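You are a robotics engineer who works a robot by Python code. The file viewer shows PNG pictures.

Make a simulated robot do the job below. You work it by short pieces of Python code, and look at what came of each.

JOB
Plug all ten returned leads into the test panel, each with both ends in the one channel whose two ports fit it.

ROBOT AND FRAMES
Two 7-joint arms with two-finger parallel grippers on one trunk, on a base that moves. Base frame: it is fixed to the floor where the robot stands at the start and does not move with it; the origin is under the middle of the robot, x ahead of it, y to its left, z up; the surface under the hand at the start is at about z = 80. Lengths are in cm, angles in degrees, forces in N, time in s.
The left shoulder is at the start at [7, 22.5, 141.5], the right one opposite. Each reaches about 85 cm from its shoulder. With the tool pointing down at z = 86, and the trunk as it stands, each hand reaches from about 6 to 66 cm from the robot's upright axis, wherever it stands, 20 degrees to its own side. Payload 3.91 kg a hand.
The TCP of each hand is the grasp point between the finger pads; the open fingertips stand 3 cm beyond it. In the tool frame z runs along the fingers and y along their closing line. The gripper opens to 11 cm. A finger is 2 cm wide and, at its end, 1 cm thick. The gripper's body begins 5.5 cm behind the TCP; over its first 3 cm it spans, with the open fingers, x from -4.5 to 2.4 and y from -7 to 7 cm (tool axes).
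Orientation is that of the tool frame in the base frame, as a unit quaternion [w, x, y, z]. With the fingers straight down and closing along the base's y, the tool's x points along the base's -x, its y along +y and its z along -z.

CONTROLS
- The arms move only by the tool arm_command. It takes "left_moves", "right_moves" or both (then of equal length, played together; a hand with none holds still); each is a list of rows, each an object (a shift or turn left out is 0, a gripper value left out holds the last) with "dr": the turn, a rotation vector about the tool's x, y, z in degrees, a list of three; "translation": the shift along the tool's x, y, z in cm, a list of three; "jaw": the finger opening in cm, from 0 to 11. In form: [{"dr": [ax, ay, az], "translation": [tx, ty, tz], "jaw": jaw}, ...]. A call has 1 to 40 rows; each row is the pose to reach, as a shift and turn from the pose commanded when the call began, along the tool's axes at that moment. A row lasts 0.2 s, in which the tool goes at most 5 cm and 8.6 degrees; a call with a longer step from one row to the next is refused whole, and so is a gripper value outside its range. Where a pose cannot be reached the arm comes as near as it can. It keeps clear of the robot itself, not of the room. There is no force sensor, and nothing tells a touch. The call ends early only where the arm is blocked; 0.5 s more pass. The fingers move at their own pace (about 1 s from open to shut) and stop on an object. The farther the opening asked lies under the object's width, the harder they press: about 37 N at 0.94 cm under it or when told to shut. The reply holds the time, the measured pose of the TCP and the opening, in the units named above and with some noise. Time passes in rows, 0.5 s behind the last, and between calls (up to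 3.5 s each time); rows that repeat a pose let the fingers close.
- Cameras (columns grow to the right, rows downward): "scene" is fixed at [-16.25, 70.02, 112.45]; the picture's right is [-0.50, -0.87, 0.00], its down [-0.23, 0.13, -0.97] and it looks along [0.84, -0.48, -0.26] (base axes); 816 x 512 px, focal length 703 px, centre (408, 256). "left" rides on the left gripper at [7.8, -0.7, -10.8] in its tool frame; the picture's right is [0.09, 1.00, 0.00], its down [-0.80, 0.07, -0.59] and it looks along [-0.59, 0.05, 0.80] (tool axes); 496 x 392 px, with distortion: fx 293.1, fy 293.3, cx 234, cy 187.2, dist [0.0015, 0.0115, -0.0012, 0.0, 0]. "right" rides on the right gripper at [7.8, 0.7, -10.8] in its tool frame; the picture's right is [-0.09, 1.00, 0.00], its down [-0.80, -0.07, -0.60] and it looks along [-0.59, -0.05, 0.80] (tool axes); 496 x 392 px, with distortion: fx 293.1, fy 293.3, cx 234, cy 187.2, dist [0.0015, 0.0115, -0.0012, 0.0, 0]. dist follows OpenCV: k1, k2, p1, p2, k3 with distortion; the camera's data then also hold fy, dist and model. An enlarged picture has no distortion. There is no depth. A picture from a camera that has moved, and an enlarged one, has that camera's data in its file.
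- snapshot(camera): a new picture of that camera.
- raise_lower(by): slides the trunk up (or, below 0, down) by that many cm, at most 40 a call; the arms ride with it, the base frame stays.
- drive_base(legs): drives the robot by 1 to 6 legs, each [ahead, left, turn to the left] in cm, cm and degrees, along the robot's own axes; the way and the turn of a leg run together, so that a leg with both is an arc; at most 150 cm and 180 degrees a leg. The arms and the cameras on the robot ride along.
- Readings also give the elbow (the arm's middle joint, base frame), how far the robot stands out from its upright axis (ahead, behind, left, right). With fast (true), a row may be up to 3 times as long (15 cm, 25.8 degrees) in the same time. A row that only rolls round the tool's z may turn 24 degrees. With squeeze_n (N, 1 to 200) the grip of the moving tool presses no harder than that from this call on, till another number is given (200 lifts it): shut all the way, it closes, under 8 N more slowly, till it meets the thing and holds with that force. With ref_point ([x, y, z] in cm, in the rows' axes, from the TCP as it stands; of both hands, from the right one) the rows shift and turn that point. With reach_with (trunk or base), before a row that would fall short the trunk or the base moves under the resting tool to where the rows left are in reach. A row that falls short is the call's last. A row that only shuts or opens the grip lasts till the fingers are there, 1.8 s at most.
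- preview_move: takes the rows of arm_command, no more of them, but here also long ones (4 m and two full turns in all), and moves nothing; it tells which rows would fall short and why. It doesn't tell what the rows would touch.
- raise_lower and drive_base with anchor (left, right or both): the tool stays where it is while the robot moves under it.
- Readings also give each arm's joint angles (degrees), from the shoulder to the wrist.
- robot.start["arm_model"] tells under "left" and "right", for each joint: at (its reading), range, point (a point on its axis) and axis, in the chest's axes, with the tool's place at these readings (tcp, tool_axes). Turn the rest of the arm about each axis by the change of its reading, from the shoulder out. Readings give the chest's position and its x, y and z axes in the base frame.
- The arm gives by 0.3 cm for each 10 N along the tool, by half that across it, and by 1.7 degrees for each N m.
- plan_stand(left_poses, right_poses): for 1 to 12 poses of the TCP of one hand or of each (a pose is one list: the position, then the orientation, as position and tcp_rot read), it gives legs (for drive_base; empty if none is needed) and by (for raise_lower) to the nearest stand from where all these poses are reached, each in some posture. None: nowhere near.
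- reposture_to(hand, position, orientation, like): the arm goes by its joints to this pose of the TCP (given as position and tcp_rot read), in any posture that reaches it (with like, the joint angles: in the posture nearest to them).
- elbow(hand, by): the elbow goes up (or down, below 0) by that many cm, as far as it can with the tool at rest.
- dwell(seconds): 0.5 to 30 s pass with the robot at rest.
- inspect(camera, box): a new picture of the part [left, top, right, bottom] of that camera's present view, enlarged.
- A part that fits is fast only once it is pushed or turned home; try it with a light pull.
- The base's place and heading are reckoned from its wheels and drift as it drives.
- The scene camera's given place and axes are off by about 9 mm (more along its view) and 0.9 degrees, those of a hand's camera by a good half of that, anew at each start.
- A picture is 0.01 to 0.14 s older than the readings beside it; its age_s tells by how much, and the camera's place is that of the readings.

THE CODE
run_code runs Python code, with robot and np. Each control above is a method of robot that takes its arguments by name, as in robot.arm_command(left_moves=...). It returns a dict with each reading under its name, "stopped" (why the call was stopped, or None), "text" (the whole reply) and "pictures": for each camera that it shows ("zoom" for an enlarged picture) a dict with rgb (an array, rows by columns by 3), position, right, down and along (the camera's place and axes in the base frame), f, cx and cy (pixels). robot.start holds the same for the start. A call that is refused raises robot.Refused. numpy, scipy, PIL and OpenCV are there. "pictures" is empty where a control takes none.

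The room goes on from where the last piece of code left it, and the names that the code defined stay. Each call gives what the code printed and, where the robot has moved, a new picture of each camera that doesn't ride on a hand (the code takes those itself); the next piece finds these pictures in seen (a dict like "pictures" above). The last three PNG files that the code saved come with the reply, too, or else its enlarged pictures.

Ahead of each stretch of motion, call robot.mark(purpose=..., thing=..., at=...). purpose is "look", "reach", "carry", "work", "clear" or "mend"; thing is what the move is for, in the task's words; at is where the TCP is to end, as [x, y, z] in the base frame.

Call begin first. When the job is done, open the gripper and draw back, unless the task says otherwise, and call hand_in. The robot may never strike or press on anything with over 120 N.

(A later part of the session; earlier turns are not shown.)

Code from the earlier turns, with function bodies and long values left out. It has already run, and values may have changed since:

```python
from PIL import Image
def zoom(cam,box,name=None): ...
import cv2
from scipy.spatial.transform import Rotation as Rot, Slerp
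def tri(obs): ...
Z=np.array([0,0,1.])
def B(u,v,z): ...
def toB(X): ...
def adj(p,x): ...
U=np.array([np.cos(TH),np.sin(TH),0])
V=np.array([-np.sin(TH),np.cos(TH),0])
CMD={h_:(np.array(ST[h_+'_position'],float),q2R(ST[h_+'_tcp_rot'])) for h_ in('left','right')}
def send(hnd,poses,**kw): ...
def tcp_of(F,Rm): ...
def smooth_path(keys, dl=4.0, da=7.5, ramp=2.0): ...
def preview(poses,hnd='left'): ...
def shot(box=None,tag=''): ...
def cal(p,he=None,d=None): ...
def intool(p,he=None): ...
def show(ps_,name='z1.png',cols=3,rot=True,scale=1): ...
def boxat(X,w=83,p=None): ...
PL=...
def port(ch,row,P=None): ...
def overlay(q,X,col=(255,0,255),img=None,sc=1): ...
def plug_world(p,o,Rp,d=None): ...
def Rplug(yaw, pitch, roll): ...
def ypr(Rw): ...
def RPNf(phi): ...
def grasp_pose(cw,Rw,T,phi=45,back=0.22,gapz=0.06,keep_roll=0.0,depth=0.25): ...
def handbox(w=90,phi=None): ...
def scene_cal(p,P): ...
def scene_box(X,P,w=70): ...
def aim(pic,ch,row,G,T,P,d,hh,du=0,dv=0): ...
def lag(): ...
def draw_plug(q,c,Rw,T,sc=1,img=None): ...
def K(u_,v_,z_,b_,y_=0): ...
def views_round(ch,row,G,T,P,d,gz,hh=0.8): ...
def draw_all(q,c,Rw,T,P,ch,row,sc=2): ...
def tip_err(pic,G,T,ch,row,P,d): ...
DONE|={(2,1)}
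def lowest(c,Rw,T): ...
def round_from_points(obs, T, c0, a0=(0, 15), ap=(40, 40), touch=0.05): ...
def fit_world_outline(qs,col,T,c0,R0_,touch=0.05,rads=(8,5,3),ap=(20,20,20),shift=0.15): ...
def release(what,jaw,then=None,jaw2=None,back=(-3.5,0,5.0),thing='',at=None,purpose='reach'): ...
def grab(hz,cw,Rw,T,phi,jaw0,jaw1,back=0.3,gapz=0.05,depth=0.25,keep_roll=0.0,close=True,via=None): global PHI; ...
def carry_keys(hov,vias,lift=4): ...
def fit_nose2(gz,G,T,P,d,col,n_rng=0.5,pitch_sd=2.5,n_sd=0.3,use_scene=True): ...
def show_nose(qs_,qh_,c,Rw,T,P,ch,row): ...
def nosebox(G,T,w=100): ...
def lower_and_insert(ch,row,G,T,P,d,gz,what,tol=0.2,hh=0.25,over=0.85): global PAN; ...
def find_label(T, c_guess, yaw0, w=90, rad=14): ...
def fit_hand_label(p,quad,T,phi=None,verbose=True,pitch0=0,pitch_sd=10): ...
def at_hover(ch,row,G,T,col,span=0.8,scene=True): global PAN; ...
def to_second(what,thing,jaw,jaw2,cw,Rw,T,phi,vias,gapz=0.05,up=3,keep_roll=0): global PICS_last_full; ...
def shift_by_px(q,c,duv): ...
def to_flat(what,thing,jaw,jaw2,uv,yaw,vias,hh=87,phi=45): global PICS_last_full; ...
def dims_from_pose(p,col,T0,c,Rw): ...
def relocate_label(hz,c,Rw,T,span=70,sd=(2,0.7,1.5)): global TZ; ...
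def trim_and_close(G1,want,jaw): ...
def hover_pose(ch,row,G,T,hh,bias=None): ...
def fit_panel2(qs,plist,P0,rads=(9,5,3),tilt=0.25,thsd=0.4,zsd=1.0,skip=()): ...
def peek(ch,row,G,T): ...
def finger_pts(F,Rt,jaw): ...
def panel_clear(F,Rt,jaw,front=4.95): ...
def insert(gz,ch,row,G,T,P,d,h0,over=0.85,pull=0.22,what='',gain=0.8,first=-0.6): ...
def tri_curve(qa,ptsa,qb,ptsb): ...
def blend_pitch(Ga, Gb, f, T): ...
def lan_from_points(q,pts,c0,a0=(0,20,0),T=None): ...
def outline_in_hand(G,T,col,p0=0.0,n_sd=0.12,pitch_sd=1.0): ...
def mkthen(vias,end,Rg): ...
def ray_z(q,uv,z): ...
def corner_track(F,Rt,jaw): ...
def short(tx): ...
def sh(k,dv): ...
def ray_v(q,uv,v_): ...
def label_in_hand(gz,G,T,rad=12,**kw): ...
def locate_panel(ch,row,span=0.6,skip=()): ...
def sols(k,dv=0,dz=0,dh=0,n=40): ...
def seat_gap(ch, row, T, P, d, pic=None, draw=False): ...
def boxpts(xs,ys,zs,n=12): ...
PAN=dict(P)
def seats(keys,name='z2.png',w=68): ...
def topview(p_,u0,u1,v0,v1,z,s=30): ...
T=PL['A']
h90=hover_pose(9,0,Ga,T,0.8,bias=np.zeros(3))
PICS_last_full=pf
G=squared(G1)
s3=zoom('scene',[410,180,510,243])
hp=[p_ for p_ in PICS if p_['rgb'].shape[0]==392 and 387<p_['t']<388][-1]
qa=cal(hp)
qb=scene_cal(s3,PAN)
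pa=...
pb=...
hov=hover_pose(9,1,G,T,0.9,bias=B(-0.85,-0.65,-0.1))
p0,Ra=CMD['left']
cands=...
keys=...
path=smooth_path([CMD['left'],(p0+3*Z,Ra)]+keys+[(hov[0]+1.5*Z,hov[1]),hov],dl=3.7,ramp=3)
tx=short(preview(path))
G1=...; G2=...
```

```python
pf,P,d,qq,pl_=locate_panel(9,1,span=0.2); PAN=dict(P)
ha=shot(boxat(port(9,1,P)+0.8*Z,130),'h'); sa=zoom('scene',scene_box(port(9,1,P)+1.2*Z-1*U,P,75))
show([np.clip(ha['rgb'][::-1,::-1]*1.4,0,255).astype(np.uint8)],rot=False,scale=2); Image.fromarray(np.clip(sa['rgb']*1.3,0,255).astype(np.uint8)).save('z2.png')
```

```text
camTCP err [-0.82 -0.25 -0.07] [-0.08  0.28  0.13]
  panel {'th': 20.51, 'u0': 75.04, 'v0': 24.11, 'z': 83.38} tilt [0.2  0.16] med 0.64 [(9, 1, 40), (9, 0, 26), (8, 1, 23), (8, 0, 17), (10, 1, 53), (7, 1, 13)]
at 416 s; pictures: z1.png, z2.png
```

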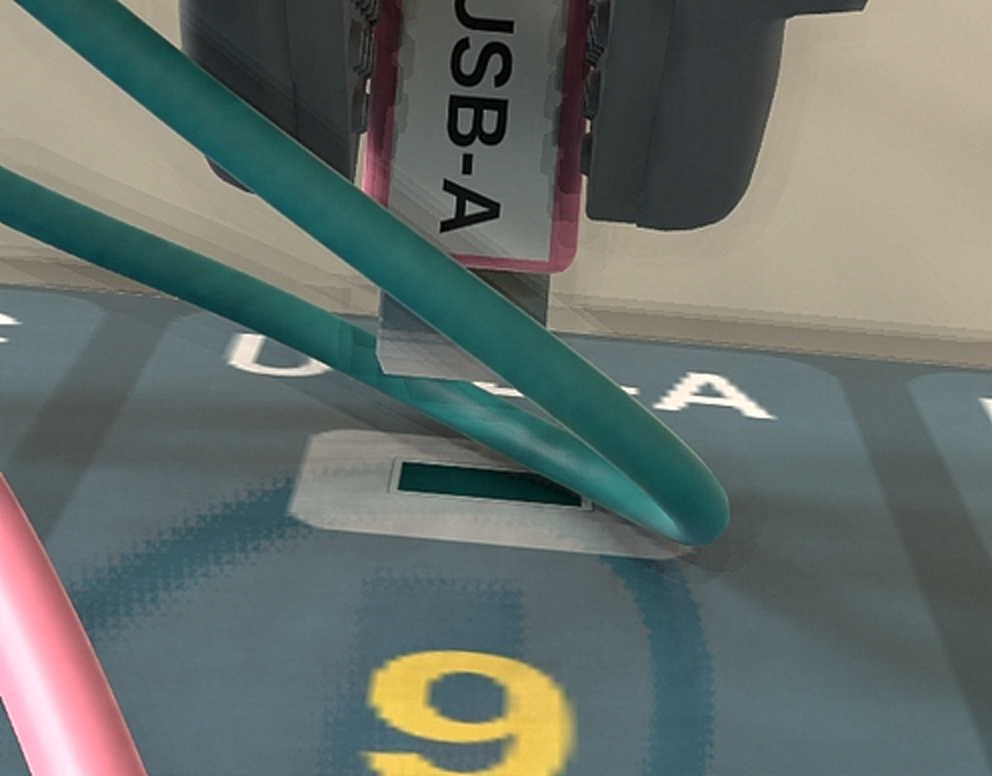

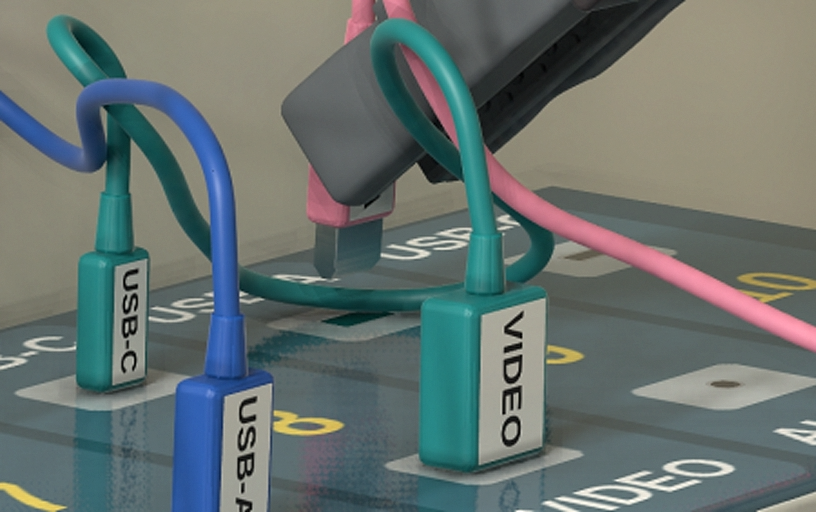

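```python
qa=adj(cal(ha),d); qb=scene_cal(sa,P)
def tri2(pa_,pb_,prior=None):
    from scipy.interpolate import interp1d
    pb=np.array(pb_,float); pbd=interp1d(np.arange(len(pb)),pb,axis=0,kind='quadratic')(np.linspace(0,len(pb)-1,400)); out=[]
    for a_ in pa_:
        rs_=[tri([(qa,*a_),(qb,*b_)]) for b_ in pbd[::2]]; e_=np.array([r_[1][0] for r_ in rs_])
        idx=[i for i in range(1,len(e_)-1) if e_[i]<=e_[i-1] and e_[i]<=e_[i+1] and e_[i]<0.15]
        print(np.round((np.array([495,387])-a_)*2),[np.round(toB(rs_[i][0]-port(9,1,P)),2).tolist()+[round(e_[i],2)] for i in idx])
low=np.array([495,387])-np.array([(20,203),(120,246),(220,289),(320,335),(400,378),(480,418),(560,459),(620,493),(680,528)])/2
tri2(low,[(165,170),(190,222),(215,258),(245,280),(300,293),(360,299),(420,298),(470,291),(515,273),(540,250)])
up=np.array([495,387])-np.array([(100,52),(200,122),(300,196),(400,268),(500,338),(600,405),(680,470),(710,515)])/2
tri2(up,[(380,55),(392,90),(420,130),(455,162),(500,195),(530,220),(544,243),(530,265)])
```

```text
[ 20. 203.] [[0.28, 3.66, 1.74, np.float64(0.0)]]
[120. 246.] [[0.63, 2.95, 1.37, np.float64(0.0)]]
[220. 289.] [[0.95, 2.21, 1.01, np.float64(0.0)]]
[320. 335.] [[1.07, 1.41, 0.67, np.float64(0.0)]]
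[400. 378.] [[0.84, 0.75, 0.46, np.float64(0.0)]]
[480. 418.] [[0.56, 0.11, 0.31, np.float64(0.0)]]
[560. 459.] [[0.07, -0.5, 0.23, np.float64(0.0)], [-3.24, -0.42, 1.46, np.float64(0.0)]]
[620. 493.] [[-0.71, -0.92, 0.31, np.float64(0.0)], [-2.6, -0.82, 1.04, np.float64(0.0)]]
[680. 528.] [[-1.49, -1.29, 0.47, np.float64(0.05)]]
[100.  52.] [[-3.35, 2.4, 3.66, np.float64(0.0)]]
[200. 122.] [[-3.33, 1.8, 3.29, np.float64(0.0)]]
[300. 196.] [[-3.34, 1.19, 2.92, np.float64(0.0)]]
[400. 268.] [[-3.36, 0.58, 2.55, np.float64(0.0)]]
[500. 338.] [[-3.34, -0.02, 2.17, np.float64(0.0)]]
[600. 405.] [[-3.17, -0.63, 1.78, np.float64(0.0)]]
[680. 470.] [[-2.8, -1.16, 1.29, np.float64(0.0)]]
[710. 515.] []
at 416 s; pictures: none, as the robot has not moved
```

```python
DU=0
for nm,G_ in dict(grasp=G,label=G1,nose=G2).items(): print(nm,tip_err(pf,G_,T,9,1,P,d),np.degrees(Rot.from_matrix(RPNf(45).T@G_[1]).as_rotvec()))
gz=shot(handbox(100),'g'); gn=shot(nosebox(G2,T),'g'); sn=zoom('scene',scene_box(port(9,1,P)+1.8*Z,P,68))
c,Rw=plug_world(gn,*G,d)
show([np.clip(draw_plug(intool(gz),*G,T)[::-1,::-1]*1.4,0,255).astype(np.uint8),draw_plug(intool(gn),*G,T)[::-1,::-1],cv2.resize(draw_plug(scene_cal(sn,P),c,Rw,T)[159:353,284:532],None,fx=2,fy=2)],rot=False)
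```

```text
grasp [-0.02  0.31  0.98] [ 0.   -4.67  0.  ]
label [-0.1   0.33  0.83] [ 0.   -3.82  0.  ]
nose [0.01 0.29 0.81] [-0.01 -4.68  0.32]
at 419 s; pictures: z1.png
```

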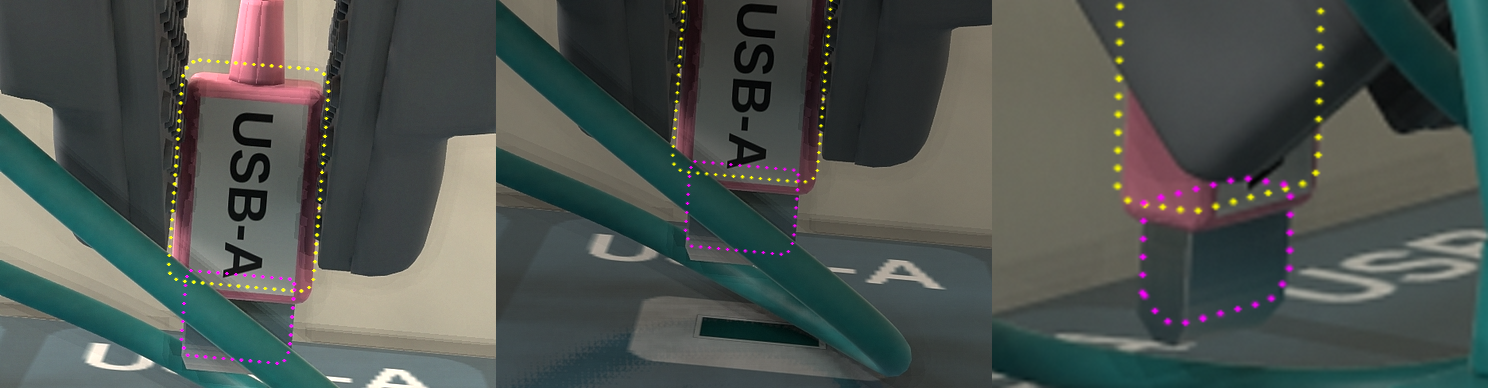

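```python
G=G2; DU=0.0
k1=aim(pf,9,1,G,T,P,d,0.6,-0.7,0.5); k2=aim(pf,9,1,G,T,P,d,0.12,-0.7,0.5)
robot.mark(purpose='carry',thing='pink lead, USB-A plug',at=list(aim(pf,9,1,G,T,P,d,0.2)[0]))
l0=lag(); send('left',[k1,k2]); print(lag()-l0)
pf,P,d,qq,pl_=locate_panel(9,1,span=0.3); print(tip_err(pf,G,T,9,1,P,d))
def look9(G):
    gn=shot(nosebox(G,T,120),'g'); sn=zoom('scene',scene_box(port(9,1,P)+1.2*Z,P,68)); c,Rw=plug_world(gn,*G,d)
    br=lambda a_:np.clip(a_*1.35,0,255).astype(np.uint8)
    show([br(draw_plug(intool(gn),*G,T)[::-1,::-1]),br(draw_plug(scene_cal(sn,P),c,Rw,T)[62:450,160:656])],rot=False,scale=1.5)
look9(G)
```

```text
t 419.9 stopped None | err [-0.32 -0.66 -0.29] [-0.52  0.48  0.2 ] gap 1.45 q [8.5, 83.1, -91.3, 94.7, 21.7, -55.7, 141.9]
[ 0.27 -0.13 -0.13]
  camTCP err [-0.55 -0.42 -0.2 ] [-0.61  0.35  0.17]
  panel {'th': 20.51, 'u0': 75.15, 'v0': 23.98, 'z': 83.38} tilt [0.25 0.03] med 0.51 [(9, 1, 20), (9, 0, 33), (8, 1, 19), (8, 0, 14), (10, 1, 60), (10, 0, 38), (7, 1, 14)]
[-0.54  0.43  0.  ]
at 421 s; pictures: scene, z1.png
```

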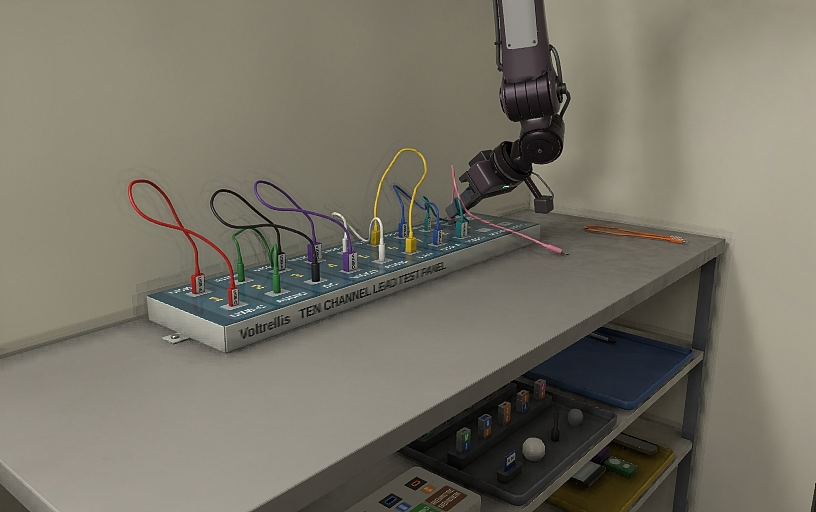

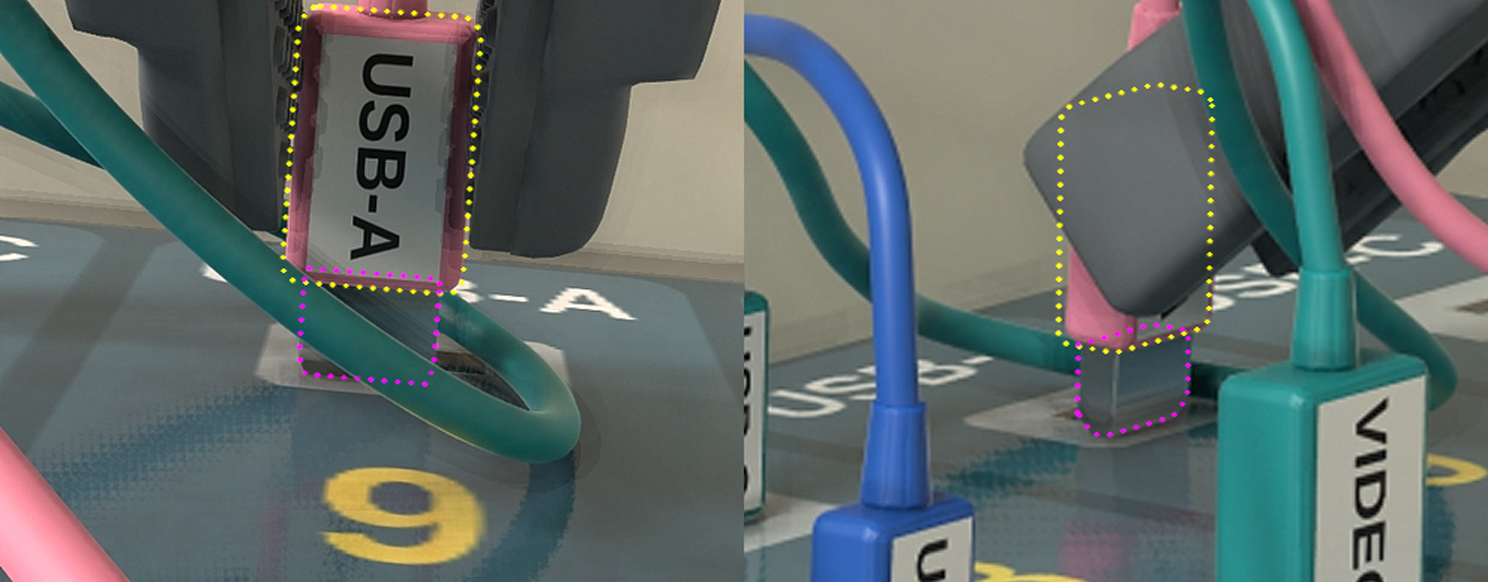

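```python
pf,P,d,qq,pl_=locate_panel(9,1,span=0.2); print(tip_err(pf,G,T,9,1,P,d))
ha=shot(boxat(port(9,1,P)+0.6*Z-0.4*V,110),'h'); sa=zoom('scene',scene_box(port(9,1,P)+1.0*Z-0.5*U,P,68))
qa=adj(cal(ha),d); qb=scene_cal(sa,P)
hole=port(9,1,P)+np.array([a_*U+b_*V for a_,b_ in [(x,s*0.8) for x in np.linspace(-0.4,0.4,5) for s in(-1,1)]+[(s*0.4,x) for x in np.linspace(-0.8,0.8,9) for s in(-1,1)]])+0.2*Z
show([np.clip(overlay(qa,hole,(255,0,0),None,1)[::-1,::-1]*1.4,0,255).astype(np.uint8)],rot=False,scale=2); Image.fromarray(np.clip(overlay(qb,hole,(255,0,0),None,1)*1.3,0,255).astype(np.uint8)).save('z2.png')
```

```text
camTCP err [-0.54 -0.42 -0.19] [-0.64  0.34  0.17]
  panel {'th': 20.6, 'u0': 75.11, 'v0': 23.85, 'z': 83.37} tilt [0.2  0.08] med 0.76 [(9, 1, 28), (9, 0, 30), (8, 1, 22), (8, 0, 13), (10, 1, 60), (10, 0, 38), (7, 1, 15)]
[-0.54  0.43  0.01]
at 425 s; pictures: z1.png, z2.png
```

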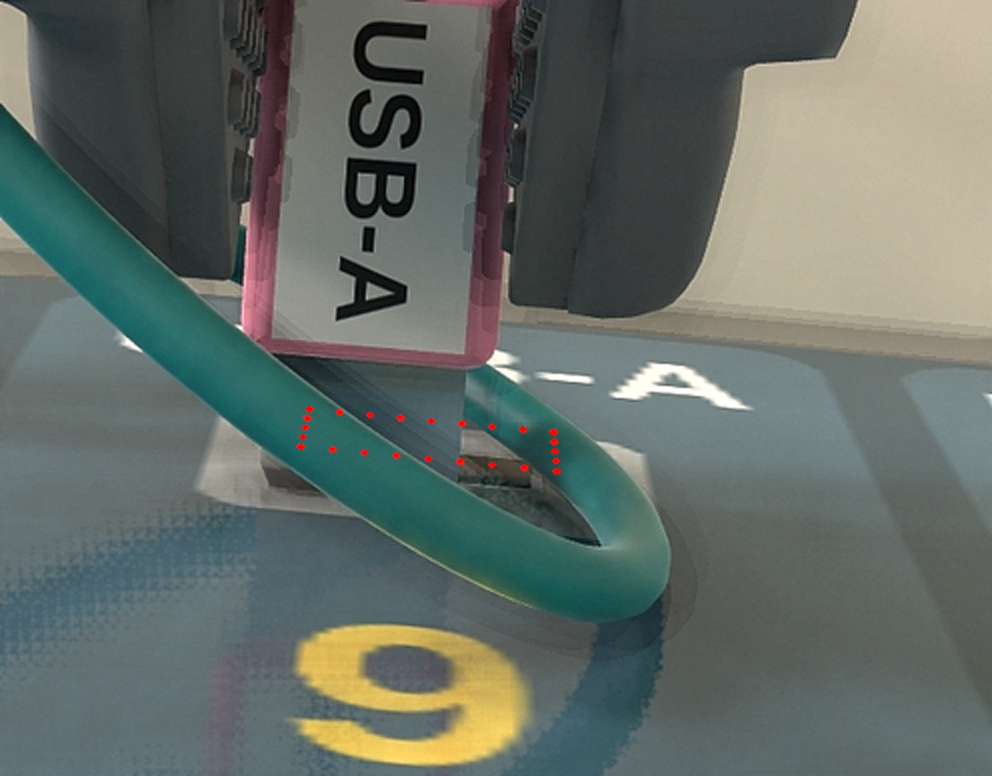

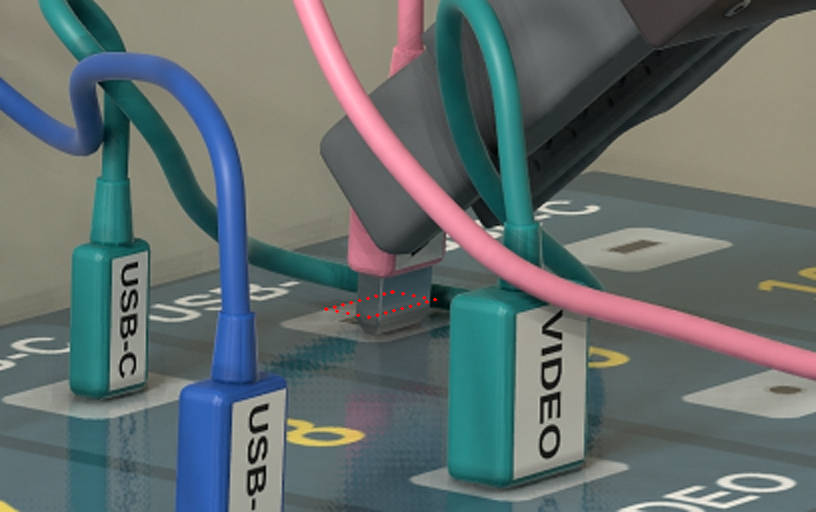

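```python
ks=[aim(pf,9,1,G,T,P,d,*k) for k in ((0.09,-0.1,0.1),(0.1,0.6,-0.35),(0.1,1.05,-0.6),(0.1,1.05,-0.6),(0.14,0.4,-0.2),(0.18,-0.03,0.03))]
robot.mark(purpose='work',thing='pink lead, USB-A plug',at=list(ks[-1][0]))
l0=lag(); send('left',ks); print(lag()-l0)
pf,P,d,qq,pl_=locate_panel(9,1,span=0.3); e=tip_err(pf,G,T,9,1,P,d); print(e)
look9(G)
```

```text
t 426.1 stopped None | err [-0.45 -0.81 -0.13] [-0.24  0.51  0.03] gap 1.45 q [8.9, 83.5, -89.8, 95.0, 18.8, -56.1, 142.1]
[-0.18 -0.08  0.13]
  camTCP err [-0.73 -0.5  -0.1 ] [-0.15  0.44  0.04]
  panel {'th': 20.5, 'u0': 75.01, 'v0': 24.11, 'z': 83.32} tilt [0.13 0.11] med 0.82 [(9, 1, 46), (9, 0, 36), (8, 1, 23), (8, 0, 14), (10, 1, 60), (10, 0, 37), (7, 1, 10)]
[-0.07 -0.14  0.32]
at 427 s; pictures: scene, z1.png
```

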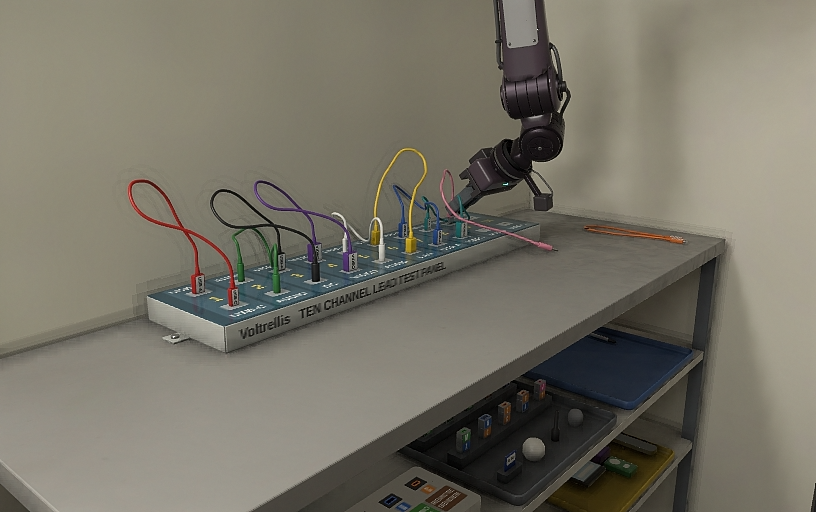

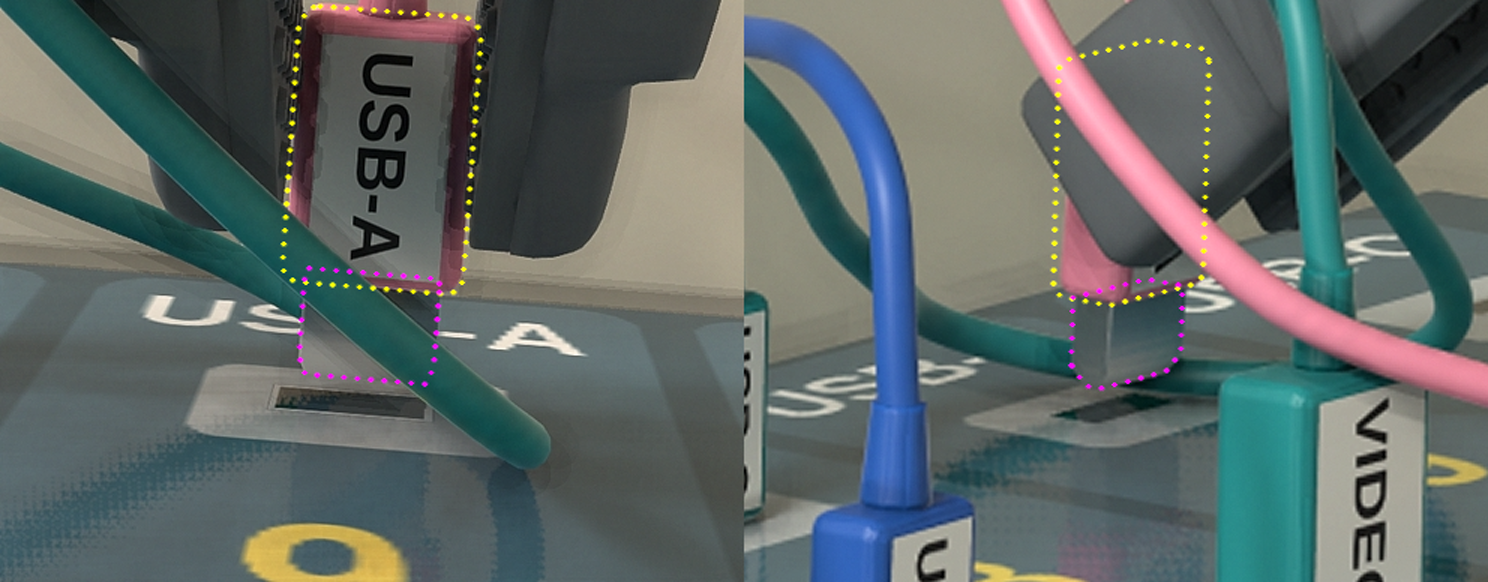

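```python
pf,P,d,qq,pl_=locate_panel(9,1,span=0.2); e=tip_err(pf,G,T,9,1,P,d); print(e); PAN=dict(P)
ks=[aim(pf,9,1,G,T,P,d,h_) for h_ in (0.15,-0.15,-0.5)]
robot.mark(purpose='work',thing='pink lead, USB-A plug',at=list(aim(pf,9,1,G,T,P,d,-T['l'])[0]))
pf0,P0,d0=pf,P,d; C0=CMD['left']; home=[aim(pf,9,1,G,T,P,d,h_) for h_ in(-0.9,-1.35,-1.8,-1.8)]; back=[aim(pf,9,1,G,T,P,d,h_) for h_ in(-1.08,-0.66)]
l0=lag(); send('left',ks); print(lag()-l0)
pf,P,d,qq,pl_=locate_panel(9,1,span=0.3,skip=[(9,1)]); e=tip_err(pf,G,T,9,1,P,d); print(e)
look9(G)
```

```text
camTCP err [-0.7  -0.49 -0.12] [-0.13  0.44  0.06]
  panel {'th': 20.4, 'u0': 75.04, 'v0': 24.23, 'z': 83.34} tilt [0.17 0.08] med 0.6 [(9, 1, 40), (9, 0, 36), (8, 1, 23), (8, 0, 14), (10, 1, 60), (10, 0, 37), (7, 1, 12)]
[-0.02 -0.12  0.29]
t 431.1 stopped None | err [-0.45 -0.83  0.08] [-0.28  0.09  0.33] gap 1.45 q [8.5, 82.2, -90.2, 93.2, 20.3, -55.7, 142.1]
[ 0.01 -0.11  0.21]
  camTCP err [-0.67 -0.7   0.09] [-0.22  0.15  0.25]
  panel {'th': 20.33, 'u0': 75.13, 'v0': 24.12, 'z': 83.36} tilt [ 0.19 -0.06] med 0.78 [(9, 1, 14), (9, 0, 35), (8, 1, 21), (8, 0, 13), (10, 1, 60), (10, 0, 23)]
[ 0.01  0.01 -0.26]
at 433 s; pictures: scene, z1.png
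```

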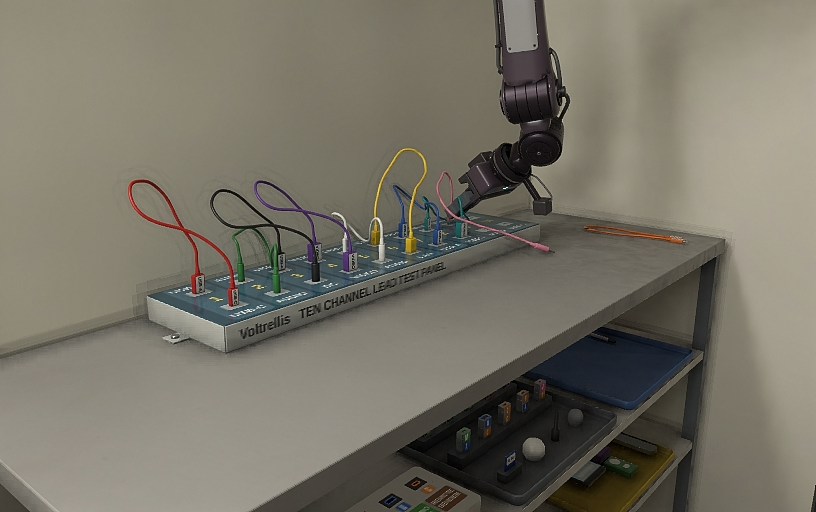

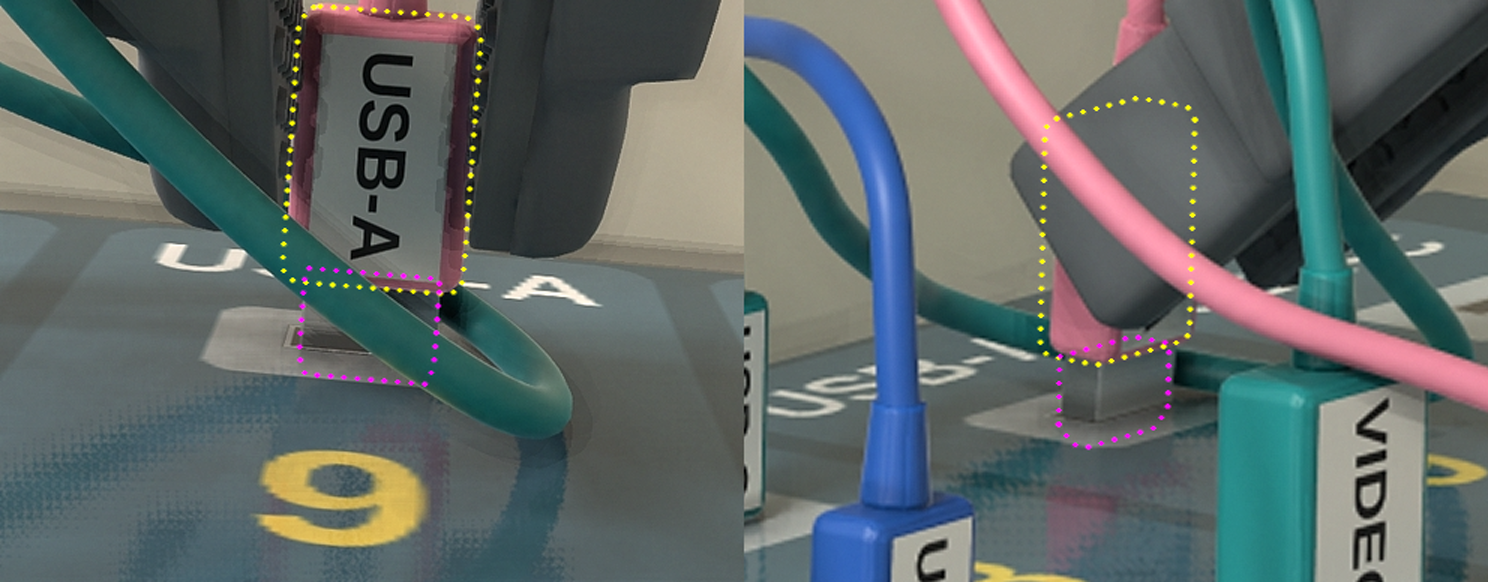

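```python
send('left',home); print(lag()-l0)
pf,P,d,qq,pl_=locate_panel(9,1,span=0.3,skip=[(9,1)]); e=tip_err(pf,G,T,9,1,P,d); print('pressed',e)
look9(G)
```

```text
t 437.7 stopped None | err [-0.44 -0.78  0.68] [ 0.13 -0.72  0.57] gap 1.45 q [8.3, 80.1, -90.1, 90.7, 21.0, -56.1, 141.8]
[-0.02  0.01  0.86]
  camTCP err [-0.77 -0.52  0.78] [ 0.12 -0.96  0.55]
  panel {'th': 20.44, 'u0': 75.02, 'v0': 24.18, 'z': 83.43} tilt [0.28 0.04] med 0.58 [(9, 1, 13), (9, 0, 35), (8, 1, 23), (8, 0, 12), (10, 1, 60), (10, 0, 39)]
pressed [ 0.06 -0.02 -0.91]
at 439 s; pictures: scene, z1.png
```

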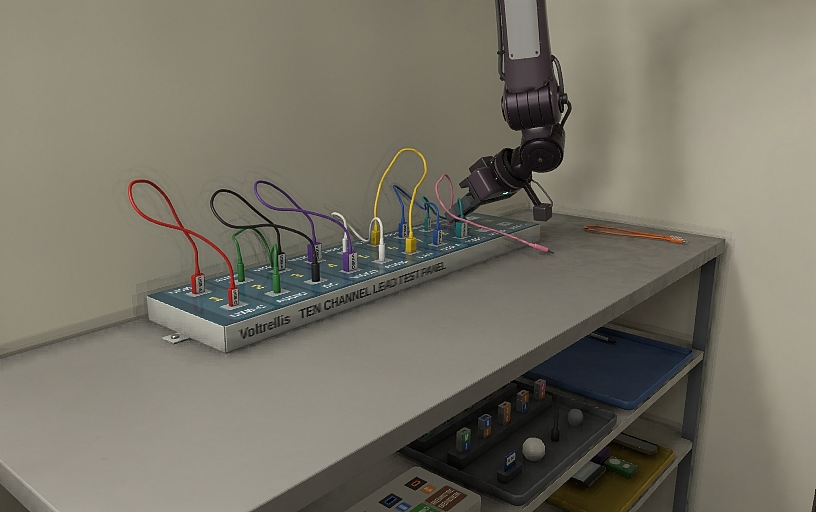

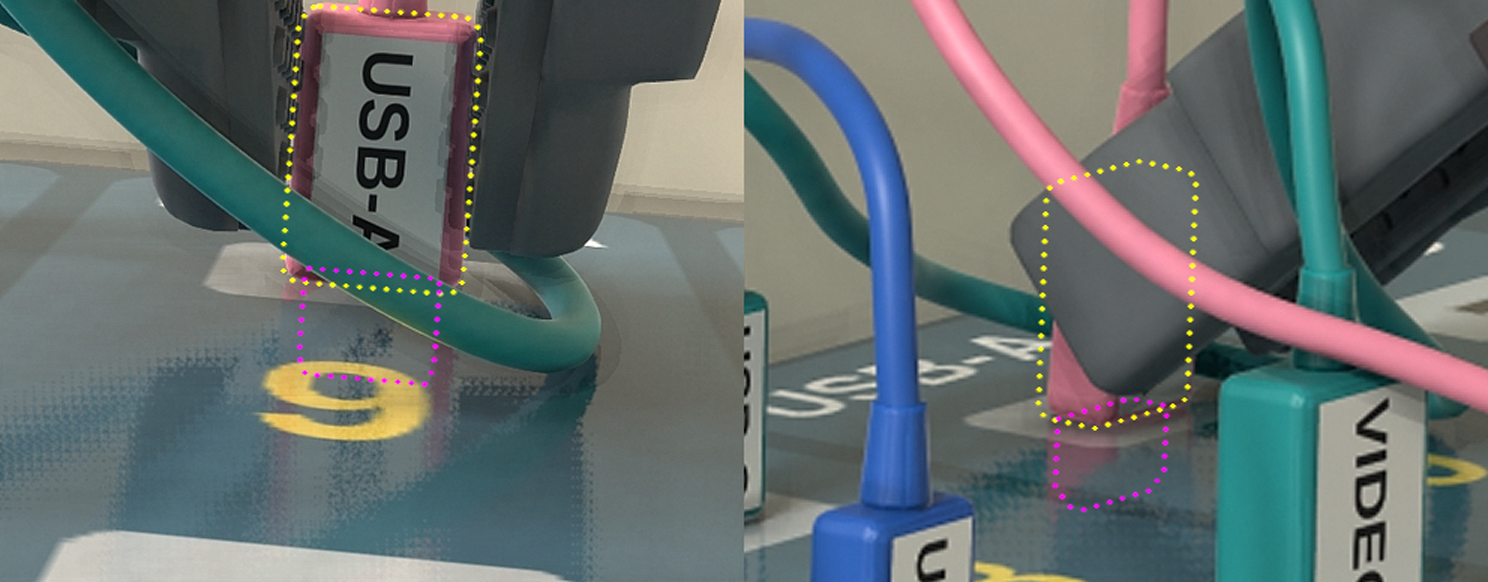

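```python
sa=zoom('scene',scene_box(port(9,1,P)+0.6*Z,P,68))
send('left',back); print(lag()-l0)
pf,P,d,qq,pl_=locate_panel(9,1,span=0.3,skip=[(9,1)]); e=tip_err(pf,G,T,9,1,P,d); print('pulled',e)
sb=zoom('scene',scene_box(port(9,1,P)+0.6*Z,P,68)); hb=shot(boxat(port(9,1,P)+0.7*Z,83),'h')
br=lambda a_:np.clip(a_*1.4,0,255).astype(np.uint8)
show([br(cv2.resize(s_['rgb'][159:353,284:532],None,fx=2,fy=2,interpolation=cv2.INTER_CUBIC)) for s_ in(sa,sb)]+[br(hb['rgb'][::-1,::-1])],rot=False)
s3=zoom('scene',[400,150,600,275]); Image.fromarray(s3['rgb']).save('z2.png')
```

```text
t 443.2 stopped None | err [-0.32 -0.78 -0.36] [-0.37  0.59  0.33] gap 1.45 q [8.2, 81.6, -89.7, 92.5, 19.5, -55.2, 142.5]
[ 0.05  0.02 -0.31]
  camTCP err [-0.72 -0.45 -0.51] [-0.38  0.73  0.3 ]
  panel {'th': 20.42, 'u0': 74.98, 'v0': 24.27, 'z': 83.23} tilt [ 0.2  -0.12] med 0.78 [(9, 1, 14), (9, 0, 37), (8, 1, 22), (8, 0, 13), (10, 1, 60), (10, 0, 37)]
pulled [ 0.03 -0.01 -0.9 ]
at 445 s; pictures: scene, z1.png, z2.png
```

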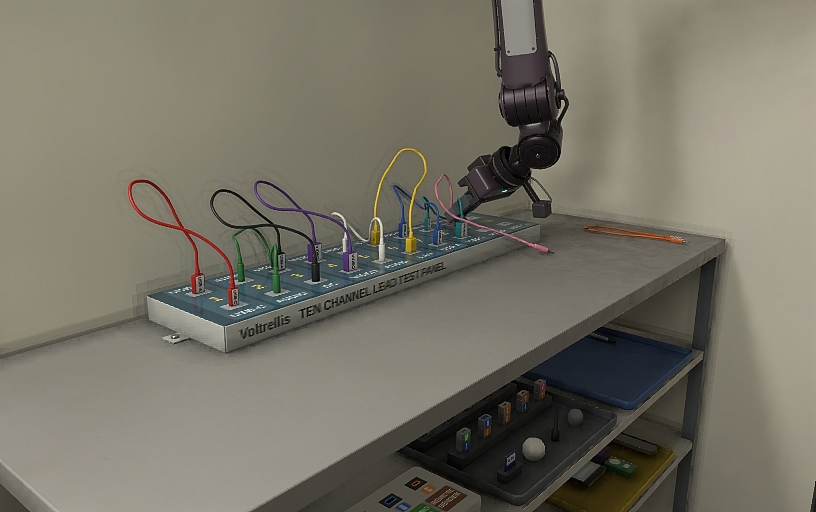

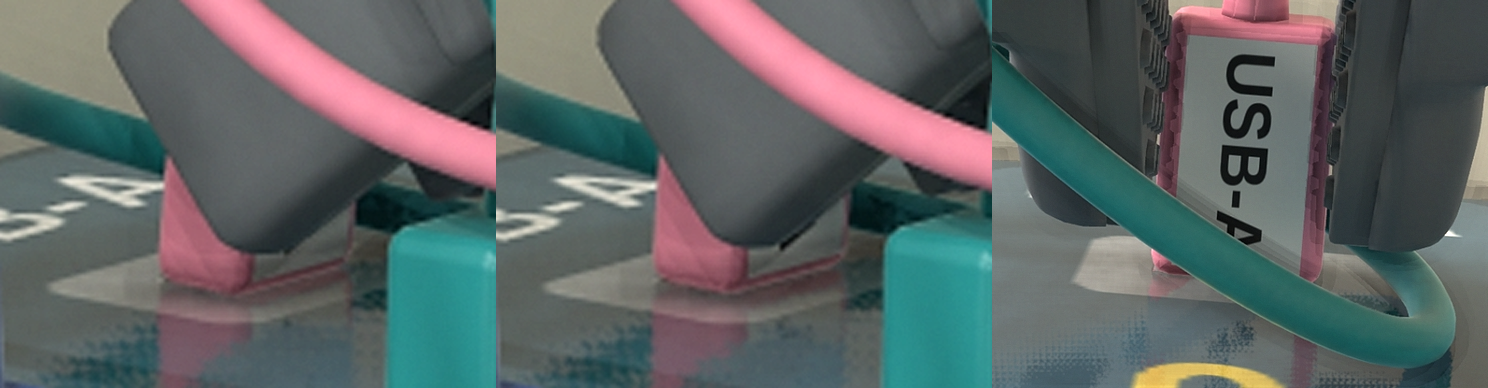

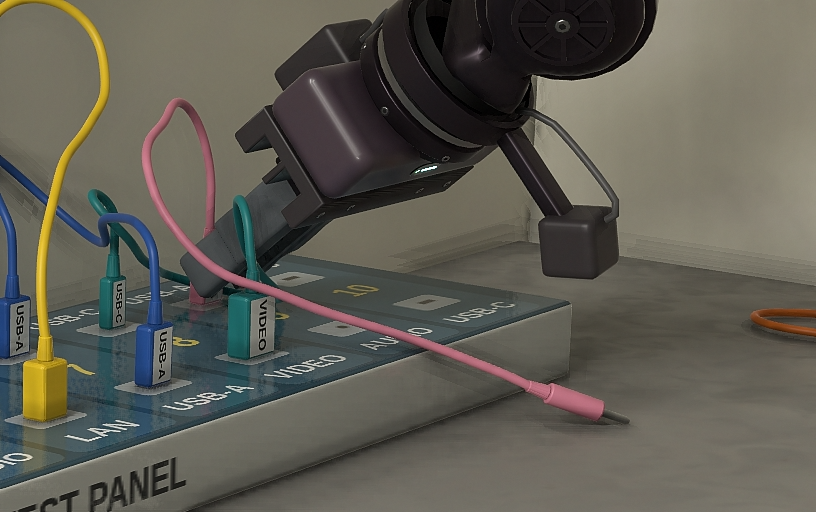

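```python
DONE.add((9,1)); T=PL['U']; PAN=dict(P)
sA=zoom('scene',[543-34,249-21,543+34,249+21]); Image.fromarray(sA['rgb']).save('z1.png')
pf=shot(None,'h'); show([pf['rgb'][::-1,::-1]],'z2.png',rot=False,scale=1.8)
```

```text
at 449 s; pictures: z1.png, z2.png
```

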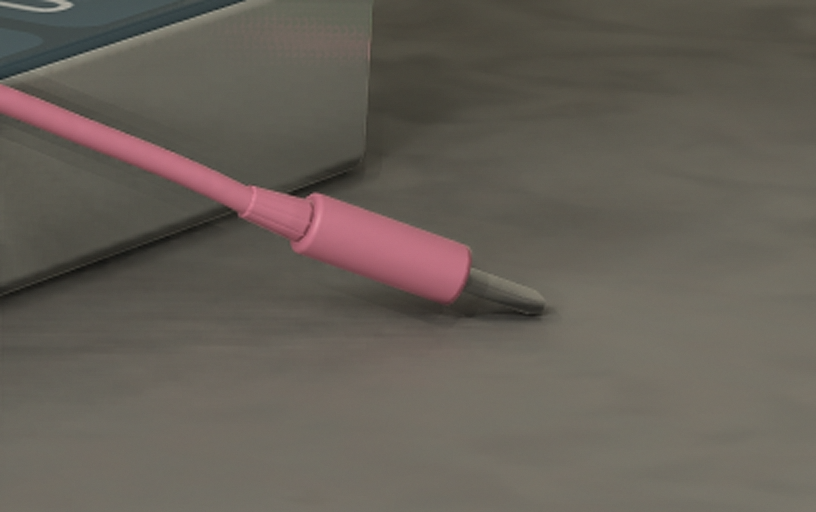

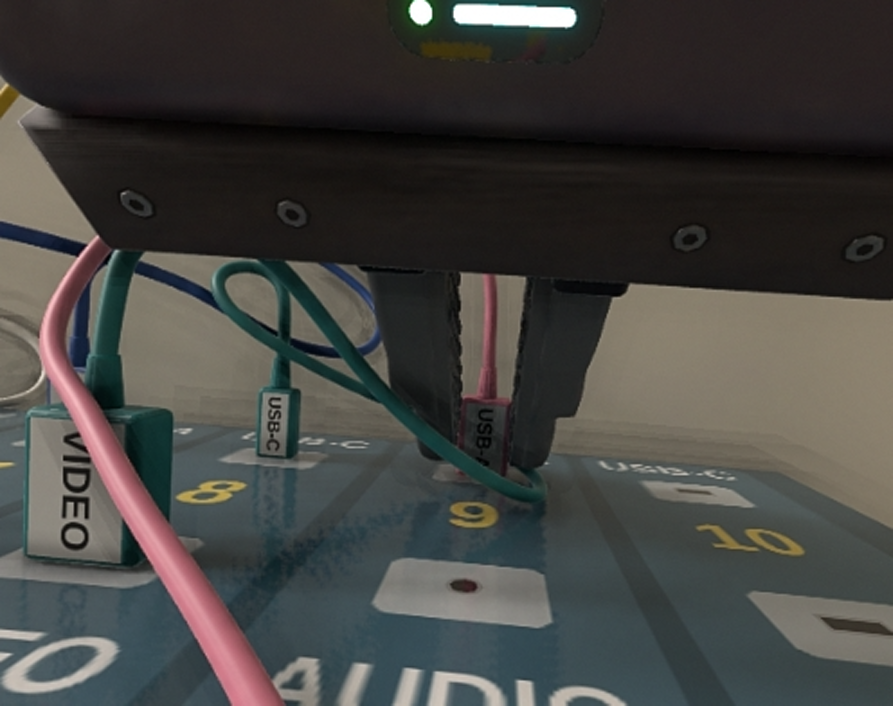

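```python
TZ=79.9
sA=zoom('scene',[543-34,249-21,543+34,249+21]); q=scene_cal(sA,PAN)
c0,R0_=round_from_points([(q,(544,309),(306,223))],T,B(64,-30,80.8),(20,18))
cw,Rw=fit_world_outline([q],'pink',T,c0,R0_,0.05,(8,5,3),(10,10,10))
Image.fromarray(draw_plug(q,cw,Rw,T)).save('z1.png')
Fg,Rg=grasp_pose(cw,Rw,T,45,back=0.3); print('F',toB(Fg),'wrist',toB(Fg-22*Rg[:,2]),'clear',panel_clear(Fg,Rg,3.0,4.6))
```

```text
init [ 66.63 -31.5   80.53] [3.24 9.65] 0.4
  plug [ 66.52 -31.34  80.6 ] yaw,pitch,roll [ 8.19 10.98  0.  ] sd [ 0.16  0.14  0.05  1.13  0.39 10.  ] low 0.04 [(0, 'b', 83), (0, 'n', 30)] 0.25
F [ 66.33 -31.37  80.57] wrist [ 78.52 -29.61  98.8 ] clear 0.8357227504472036
at 453 s; pictures: z1.png
```

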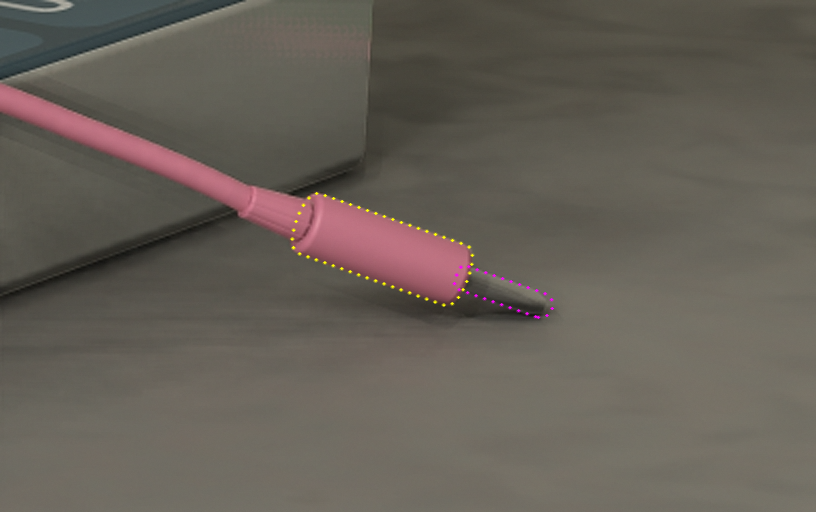

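```python
sA=zoom('scene',[543-34,249-21,543+34,249+21]); q=scene_cal(sA,PAN)
c0,R0_=round_from_points([(q,(544,309),(306,223))],T,B(65,-30,80.8),(55,22),ap=(15,40))
cw,Rw=fit_world_outline([q],'pink',T,c0,R0_,0.05,(8,5,3),(10,10,10))
Image.fromarray(draw_plug(q,cw,Rw,T)).save('z1.png')
for phi in(45,53):
    Fg,Rg=grasp_pose(cw,Rw,T,phi,back=0.3); print('F',toB(Fg),'wrist',toB(Fg-22*Rg[:,2]),'clear',panel_clear(Fg,Rg,2.6,4.6))
    print(np.round([toB(Fg+Rg@np.array([a_,b_,-c_])) for a_,b_,c_ in((-2.4,5.5,8.5),(-2.4,-5.5,8.5),(-4.5,2,10.5),(-4.5,-2,10.5),(-2.4,5.5,14.5),(-2.4,-5.5,14.5))],1))
s=sols((tcp_of(Fg,Rg),Rg)); s=s[np.argsort(s[:,2])]; print(np.round(s[np.unique(np.linspace(0,len(s)-1,8).astype(int))]).astype(int))
```

```text
init [ 65.8  -30.08  80.95] [49.59 21.16] 0.4
  plug [ 65.86 -30.2   80.92] yaw,pitch,roll [44.03 20.01  0.  ] sd [ 0.15  0.13  0.05  1.3   0.23 10.  ] low 0.02 [(0, 'b', 83), (0, 'n', 29)] 0.14
F [ 65.73 -30.33  80.86] wrist [ 72.41 -23.86 100.8 ] clear 1.0670774148948539
[[ 66.  -22.4  87.6]
 [ 73.7 -30.3  87.6]
 [ 70.5 -23.   88.5]
 [ 73.2 -25.8  88.5]
 [ 67.9 -20.6  93. ]
 [ 75.5 -28.5  93. ]]
F [ 65.81 -30.24  80.8 ] wrist [ 70.44 -25.77 101.84] clear 1.319753931468938
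[[ 65.4 -23.   88.2]
 [ 73.1 -30.9  88.2]
 [ 69.7 -23.7  89.5]
 [ 72.5 -26.6  89.5]
 [ 66.7 -21.7  94. ]
 [ 74.3 -29.7  94. ]]
[[ 143  146 -147   81  -72  -23  153   50   -9  120    0]
 [  69   85 -147   90   -5   13 -154   67  -19  137    0]
 [  66   86 -144   90   -5   13 -154   67  -19  137    3]
 [ -52   80  -12   90  -21   11 -167   65  -14  135    5]
 [ -49   54   15   85  -52   -3  169   57   -8  127    3]
 [ -32   27   40   79  -77  -31  147   48  -11  117    7]
 [   8  -12   87   90  -17  -94   43   37  -34  111   11]
 [  66   30  144   83   64  -13 -100   62  -43  128    3]]
at 456 s; pictures: z1.png
```

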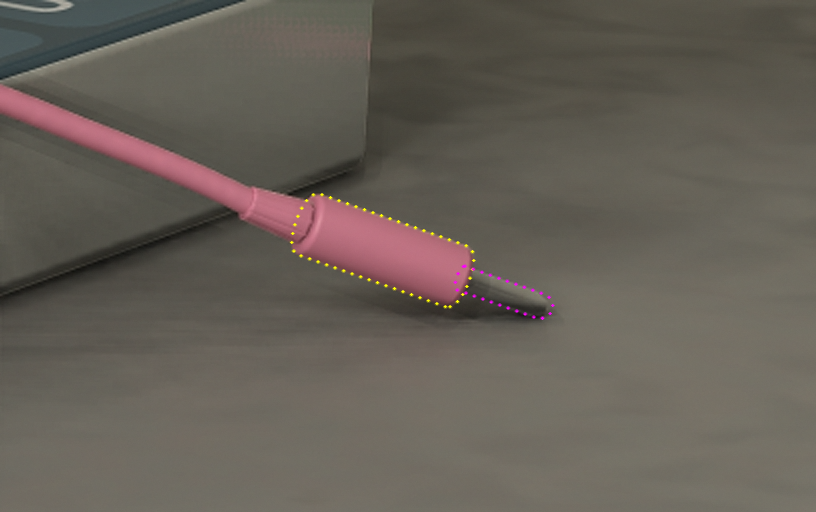

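```python
def rolled(cw,Rw,roll,dyaw=0):
    y_,p_,_=ypr(Rw); return Rplug(y_+dyaw,p_,roll)
p0,Ra=CMD['left']
Gu=(np.array([0,0,3.])+RPNf(45)@np.array([-0.15,0,-0.1]),RPNf(45)); h90=hover_pose(9,0,Gu,T,0.8,bias=np.zeros(3))
for roll in(-30,-15,0,15,30):
    Rr=rolled(cw,Rw,roll); Fg,Rg=grasp_pose(cw,Rr,T,45,back=0.3,keep_roll=1); Fh=Fg-2*Rg[:,2]+2.5*Z
    s=sols((tcp_of(Fg,Rg),Rg),n=25); o=[]
    for keys in ([K(70,-28,92,25,0),K(65,-29,88,-15,10)],[K(70,-30,92,30,-10),K(64,-34,87,-25,0)],[K(68,-24,92,10,0),K(62,-24,87,-30,15)]):
        path=smooth_path([(p0-0.15*Z,Ra),(p0+B(-3.5,0,5),Ra)]+keys+[(tcp_of(Fh,Rg),Rg)])
        o.append((len(path),short(preview(path+[(tcp_of(Fg,Rg),Rg),(tcp_of(Fg,Rg)+4*Z,Rg),K(67,-27,92,10,10),h90]))))
    print(roll,'wrist',toB(Fg-22*Rg[:,2]).round(0),'clear',round(panel_clear(Fg,Rg,2.6,4.6),1),'margin',s[:,-1].max().round(0),o)
```

```text
-30 wrist [ 78. -29.  99.] clear 0.1 margin 6.0 [(20, 'row 18 joint 5, 7 at its end '), (23, 'row 21 joint 5, 7 at its end '), (21, 'row 19 joint 5, 7 at its end ')]
-15 wrist [ 75. -27. 100.] clear 0.6 margin 21.0 [(19, 'ok'), (21, 'ok'), (20, 'ok')]
0 wrist [ 72. -24. 101.] clear 1.1 margin 18.0 [(18, 'ok'), (20, 'ok'), (19, 'ok')]
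15 wrist [ 70. -21. 100.] clear 1.7 margin 16.0 [(17, 'ok'), (20, 'ok'), (19, 'ok')]
30 wrist [ 67. -18.  99.] clear 2.6 margin 16.0 [(18, 'ok'), (20, 'ok'), (20, 'ok')]
at 463 s; pictures: scene
```

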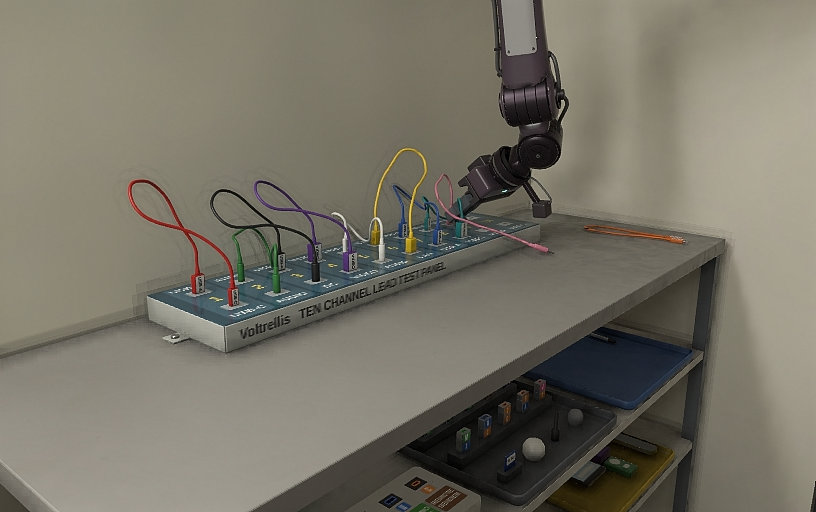

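```python
Rr=rolled(cw,Rw,5); Fg,Rg=grasp_pose(cw,Rr,T,45,back=0.3,keep_roll=1); Fh=Fg-2*Rg[:,2]+2.5*Z
bias=B(-0.4,-0.8,0)
r=release('pink lead, USB-A plug',2.5,[K(70,-28,92,25,0),K(65,-29,88,-15,10),(tcp_of(Fh,Rg)-bias,Rg)],2.8,thing='pink lead, AUDIO plug',at=tcp_of(Fg,Rg))
def look_round(cw,Rw,T):
    global PICS_last_full
    pf=shot(None,'h'); PICS_last_full=pf
    hz=shot(boxat(cw+0.3*Rw[:,0],130),'h'); sA=zoom('scene',scene_box(cw,PAN,70))
    show([draw_plug(cal(hz),cw,Rw,T)[::-1,::-1],draw_plug(scene_cal(sA,PAN),cw,Rw,T)[62:450,160:656],pf['rgb'][::-1,::-1]],rot=False); return hz,sA
if r: hz,sA=look_round(cw,Rw,T)
```

```text
left hand would fall short: row 15, 16, 17 (row 15: joint 3, 7 at its end (1 is at the shoulder); short by 1.0 cm and 8.0 degrees; another posture of the arm reaches the last pose; with reach_with the robot looks for a place from which the rows are in reach)
at 467 s; pictures: scene
```

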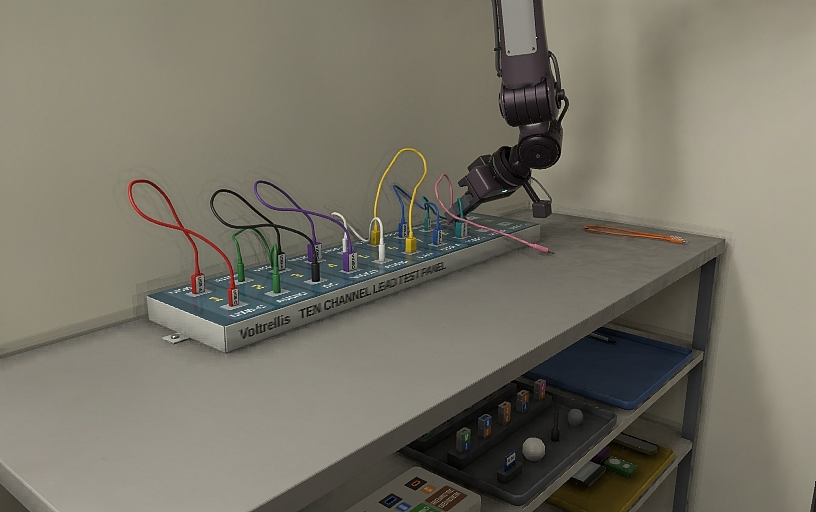

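```python
good=[]
for roll in(0,10):
  Rr=rolled(cw,Rw,roll); Fg,Rg=grasp_pose(cw,Rr,T,45,back=0.3,keep_roll=1); Fh=Fg-2*Rg[:,2]+2.5*Z
  for i,keys in enumerate(([K(70,-30,92,30,-10),K(64,-34,87,-25,0)],[K(68,-24,92,10,0),K(62,-24,87,-30,15)],[K(70,-29,92,25,-5),K(64,-31,87,-22,5)],[K(69,-26,92,15,5),K(65,-26,87,-20,25)])):
    o=[]
    for pb in (B(0,0,0),B(0.5,0.5,0),B(-0.5,-0.5,0)):
        path=smooth_path([(p0-0.15*Z,Ra),(p0+B(-3.5,0,5),Ra)]+keys+[(tcp_of(Fh,Rg)-bias+pb,Rg)])
        o.append(short(preview(path+[(tcp_of(Fg,Rg)-bias+pb,Rg),(tcp_of(Fg,Rg)+4*Z-bias,Rg),K(67,-27,92,10,10),h90]))[:18])
    print(roll,i,len(path),o)
```

```text
0 0 20 ['ok', 'ok', 'ok']
0 1 19 ['ok', 'ok', 'ok']
0 2 19 ['ok', 'ok', 'ok']
0 3 17 ['ok', 'ok', 'ok']
10 0 20 ['ok', 'ok', 'ok']
10 1 19 ['ok', 'ok', 'ok']
10 2 19 ['ok', 'ok', 'ok']
10 3 17 ['ok', 'ok', 'ok']
at 471 s; pictures: scene
```

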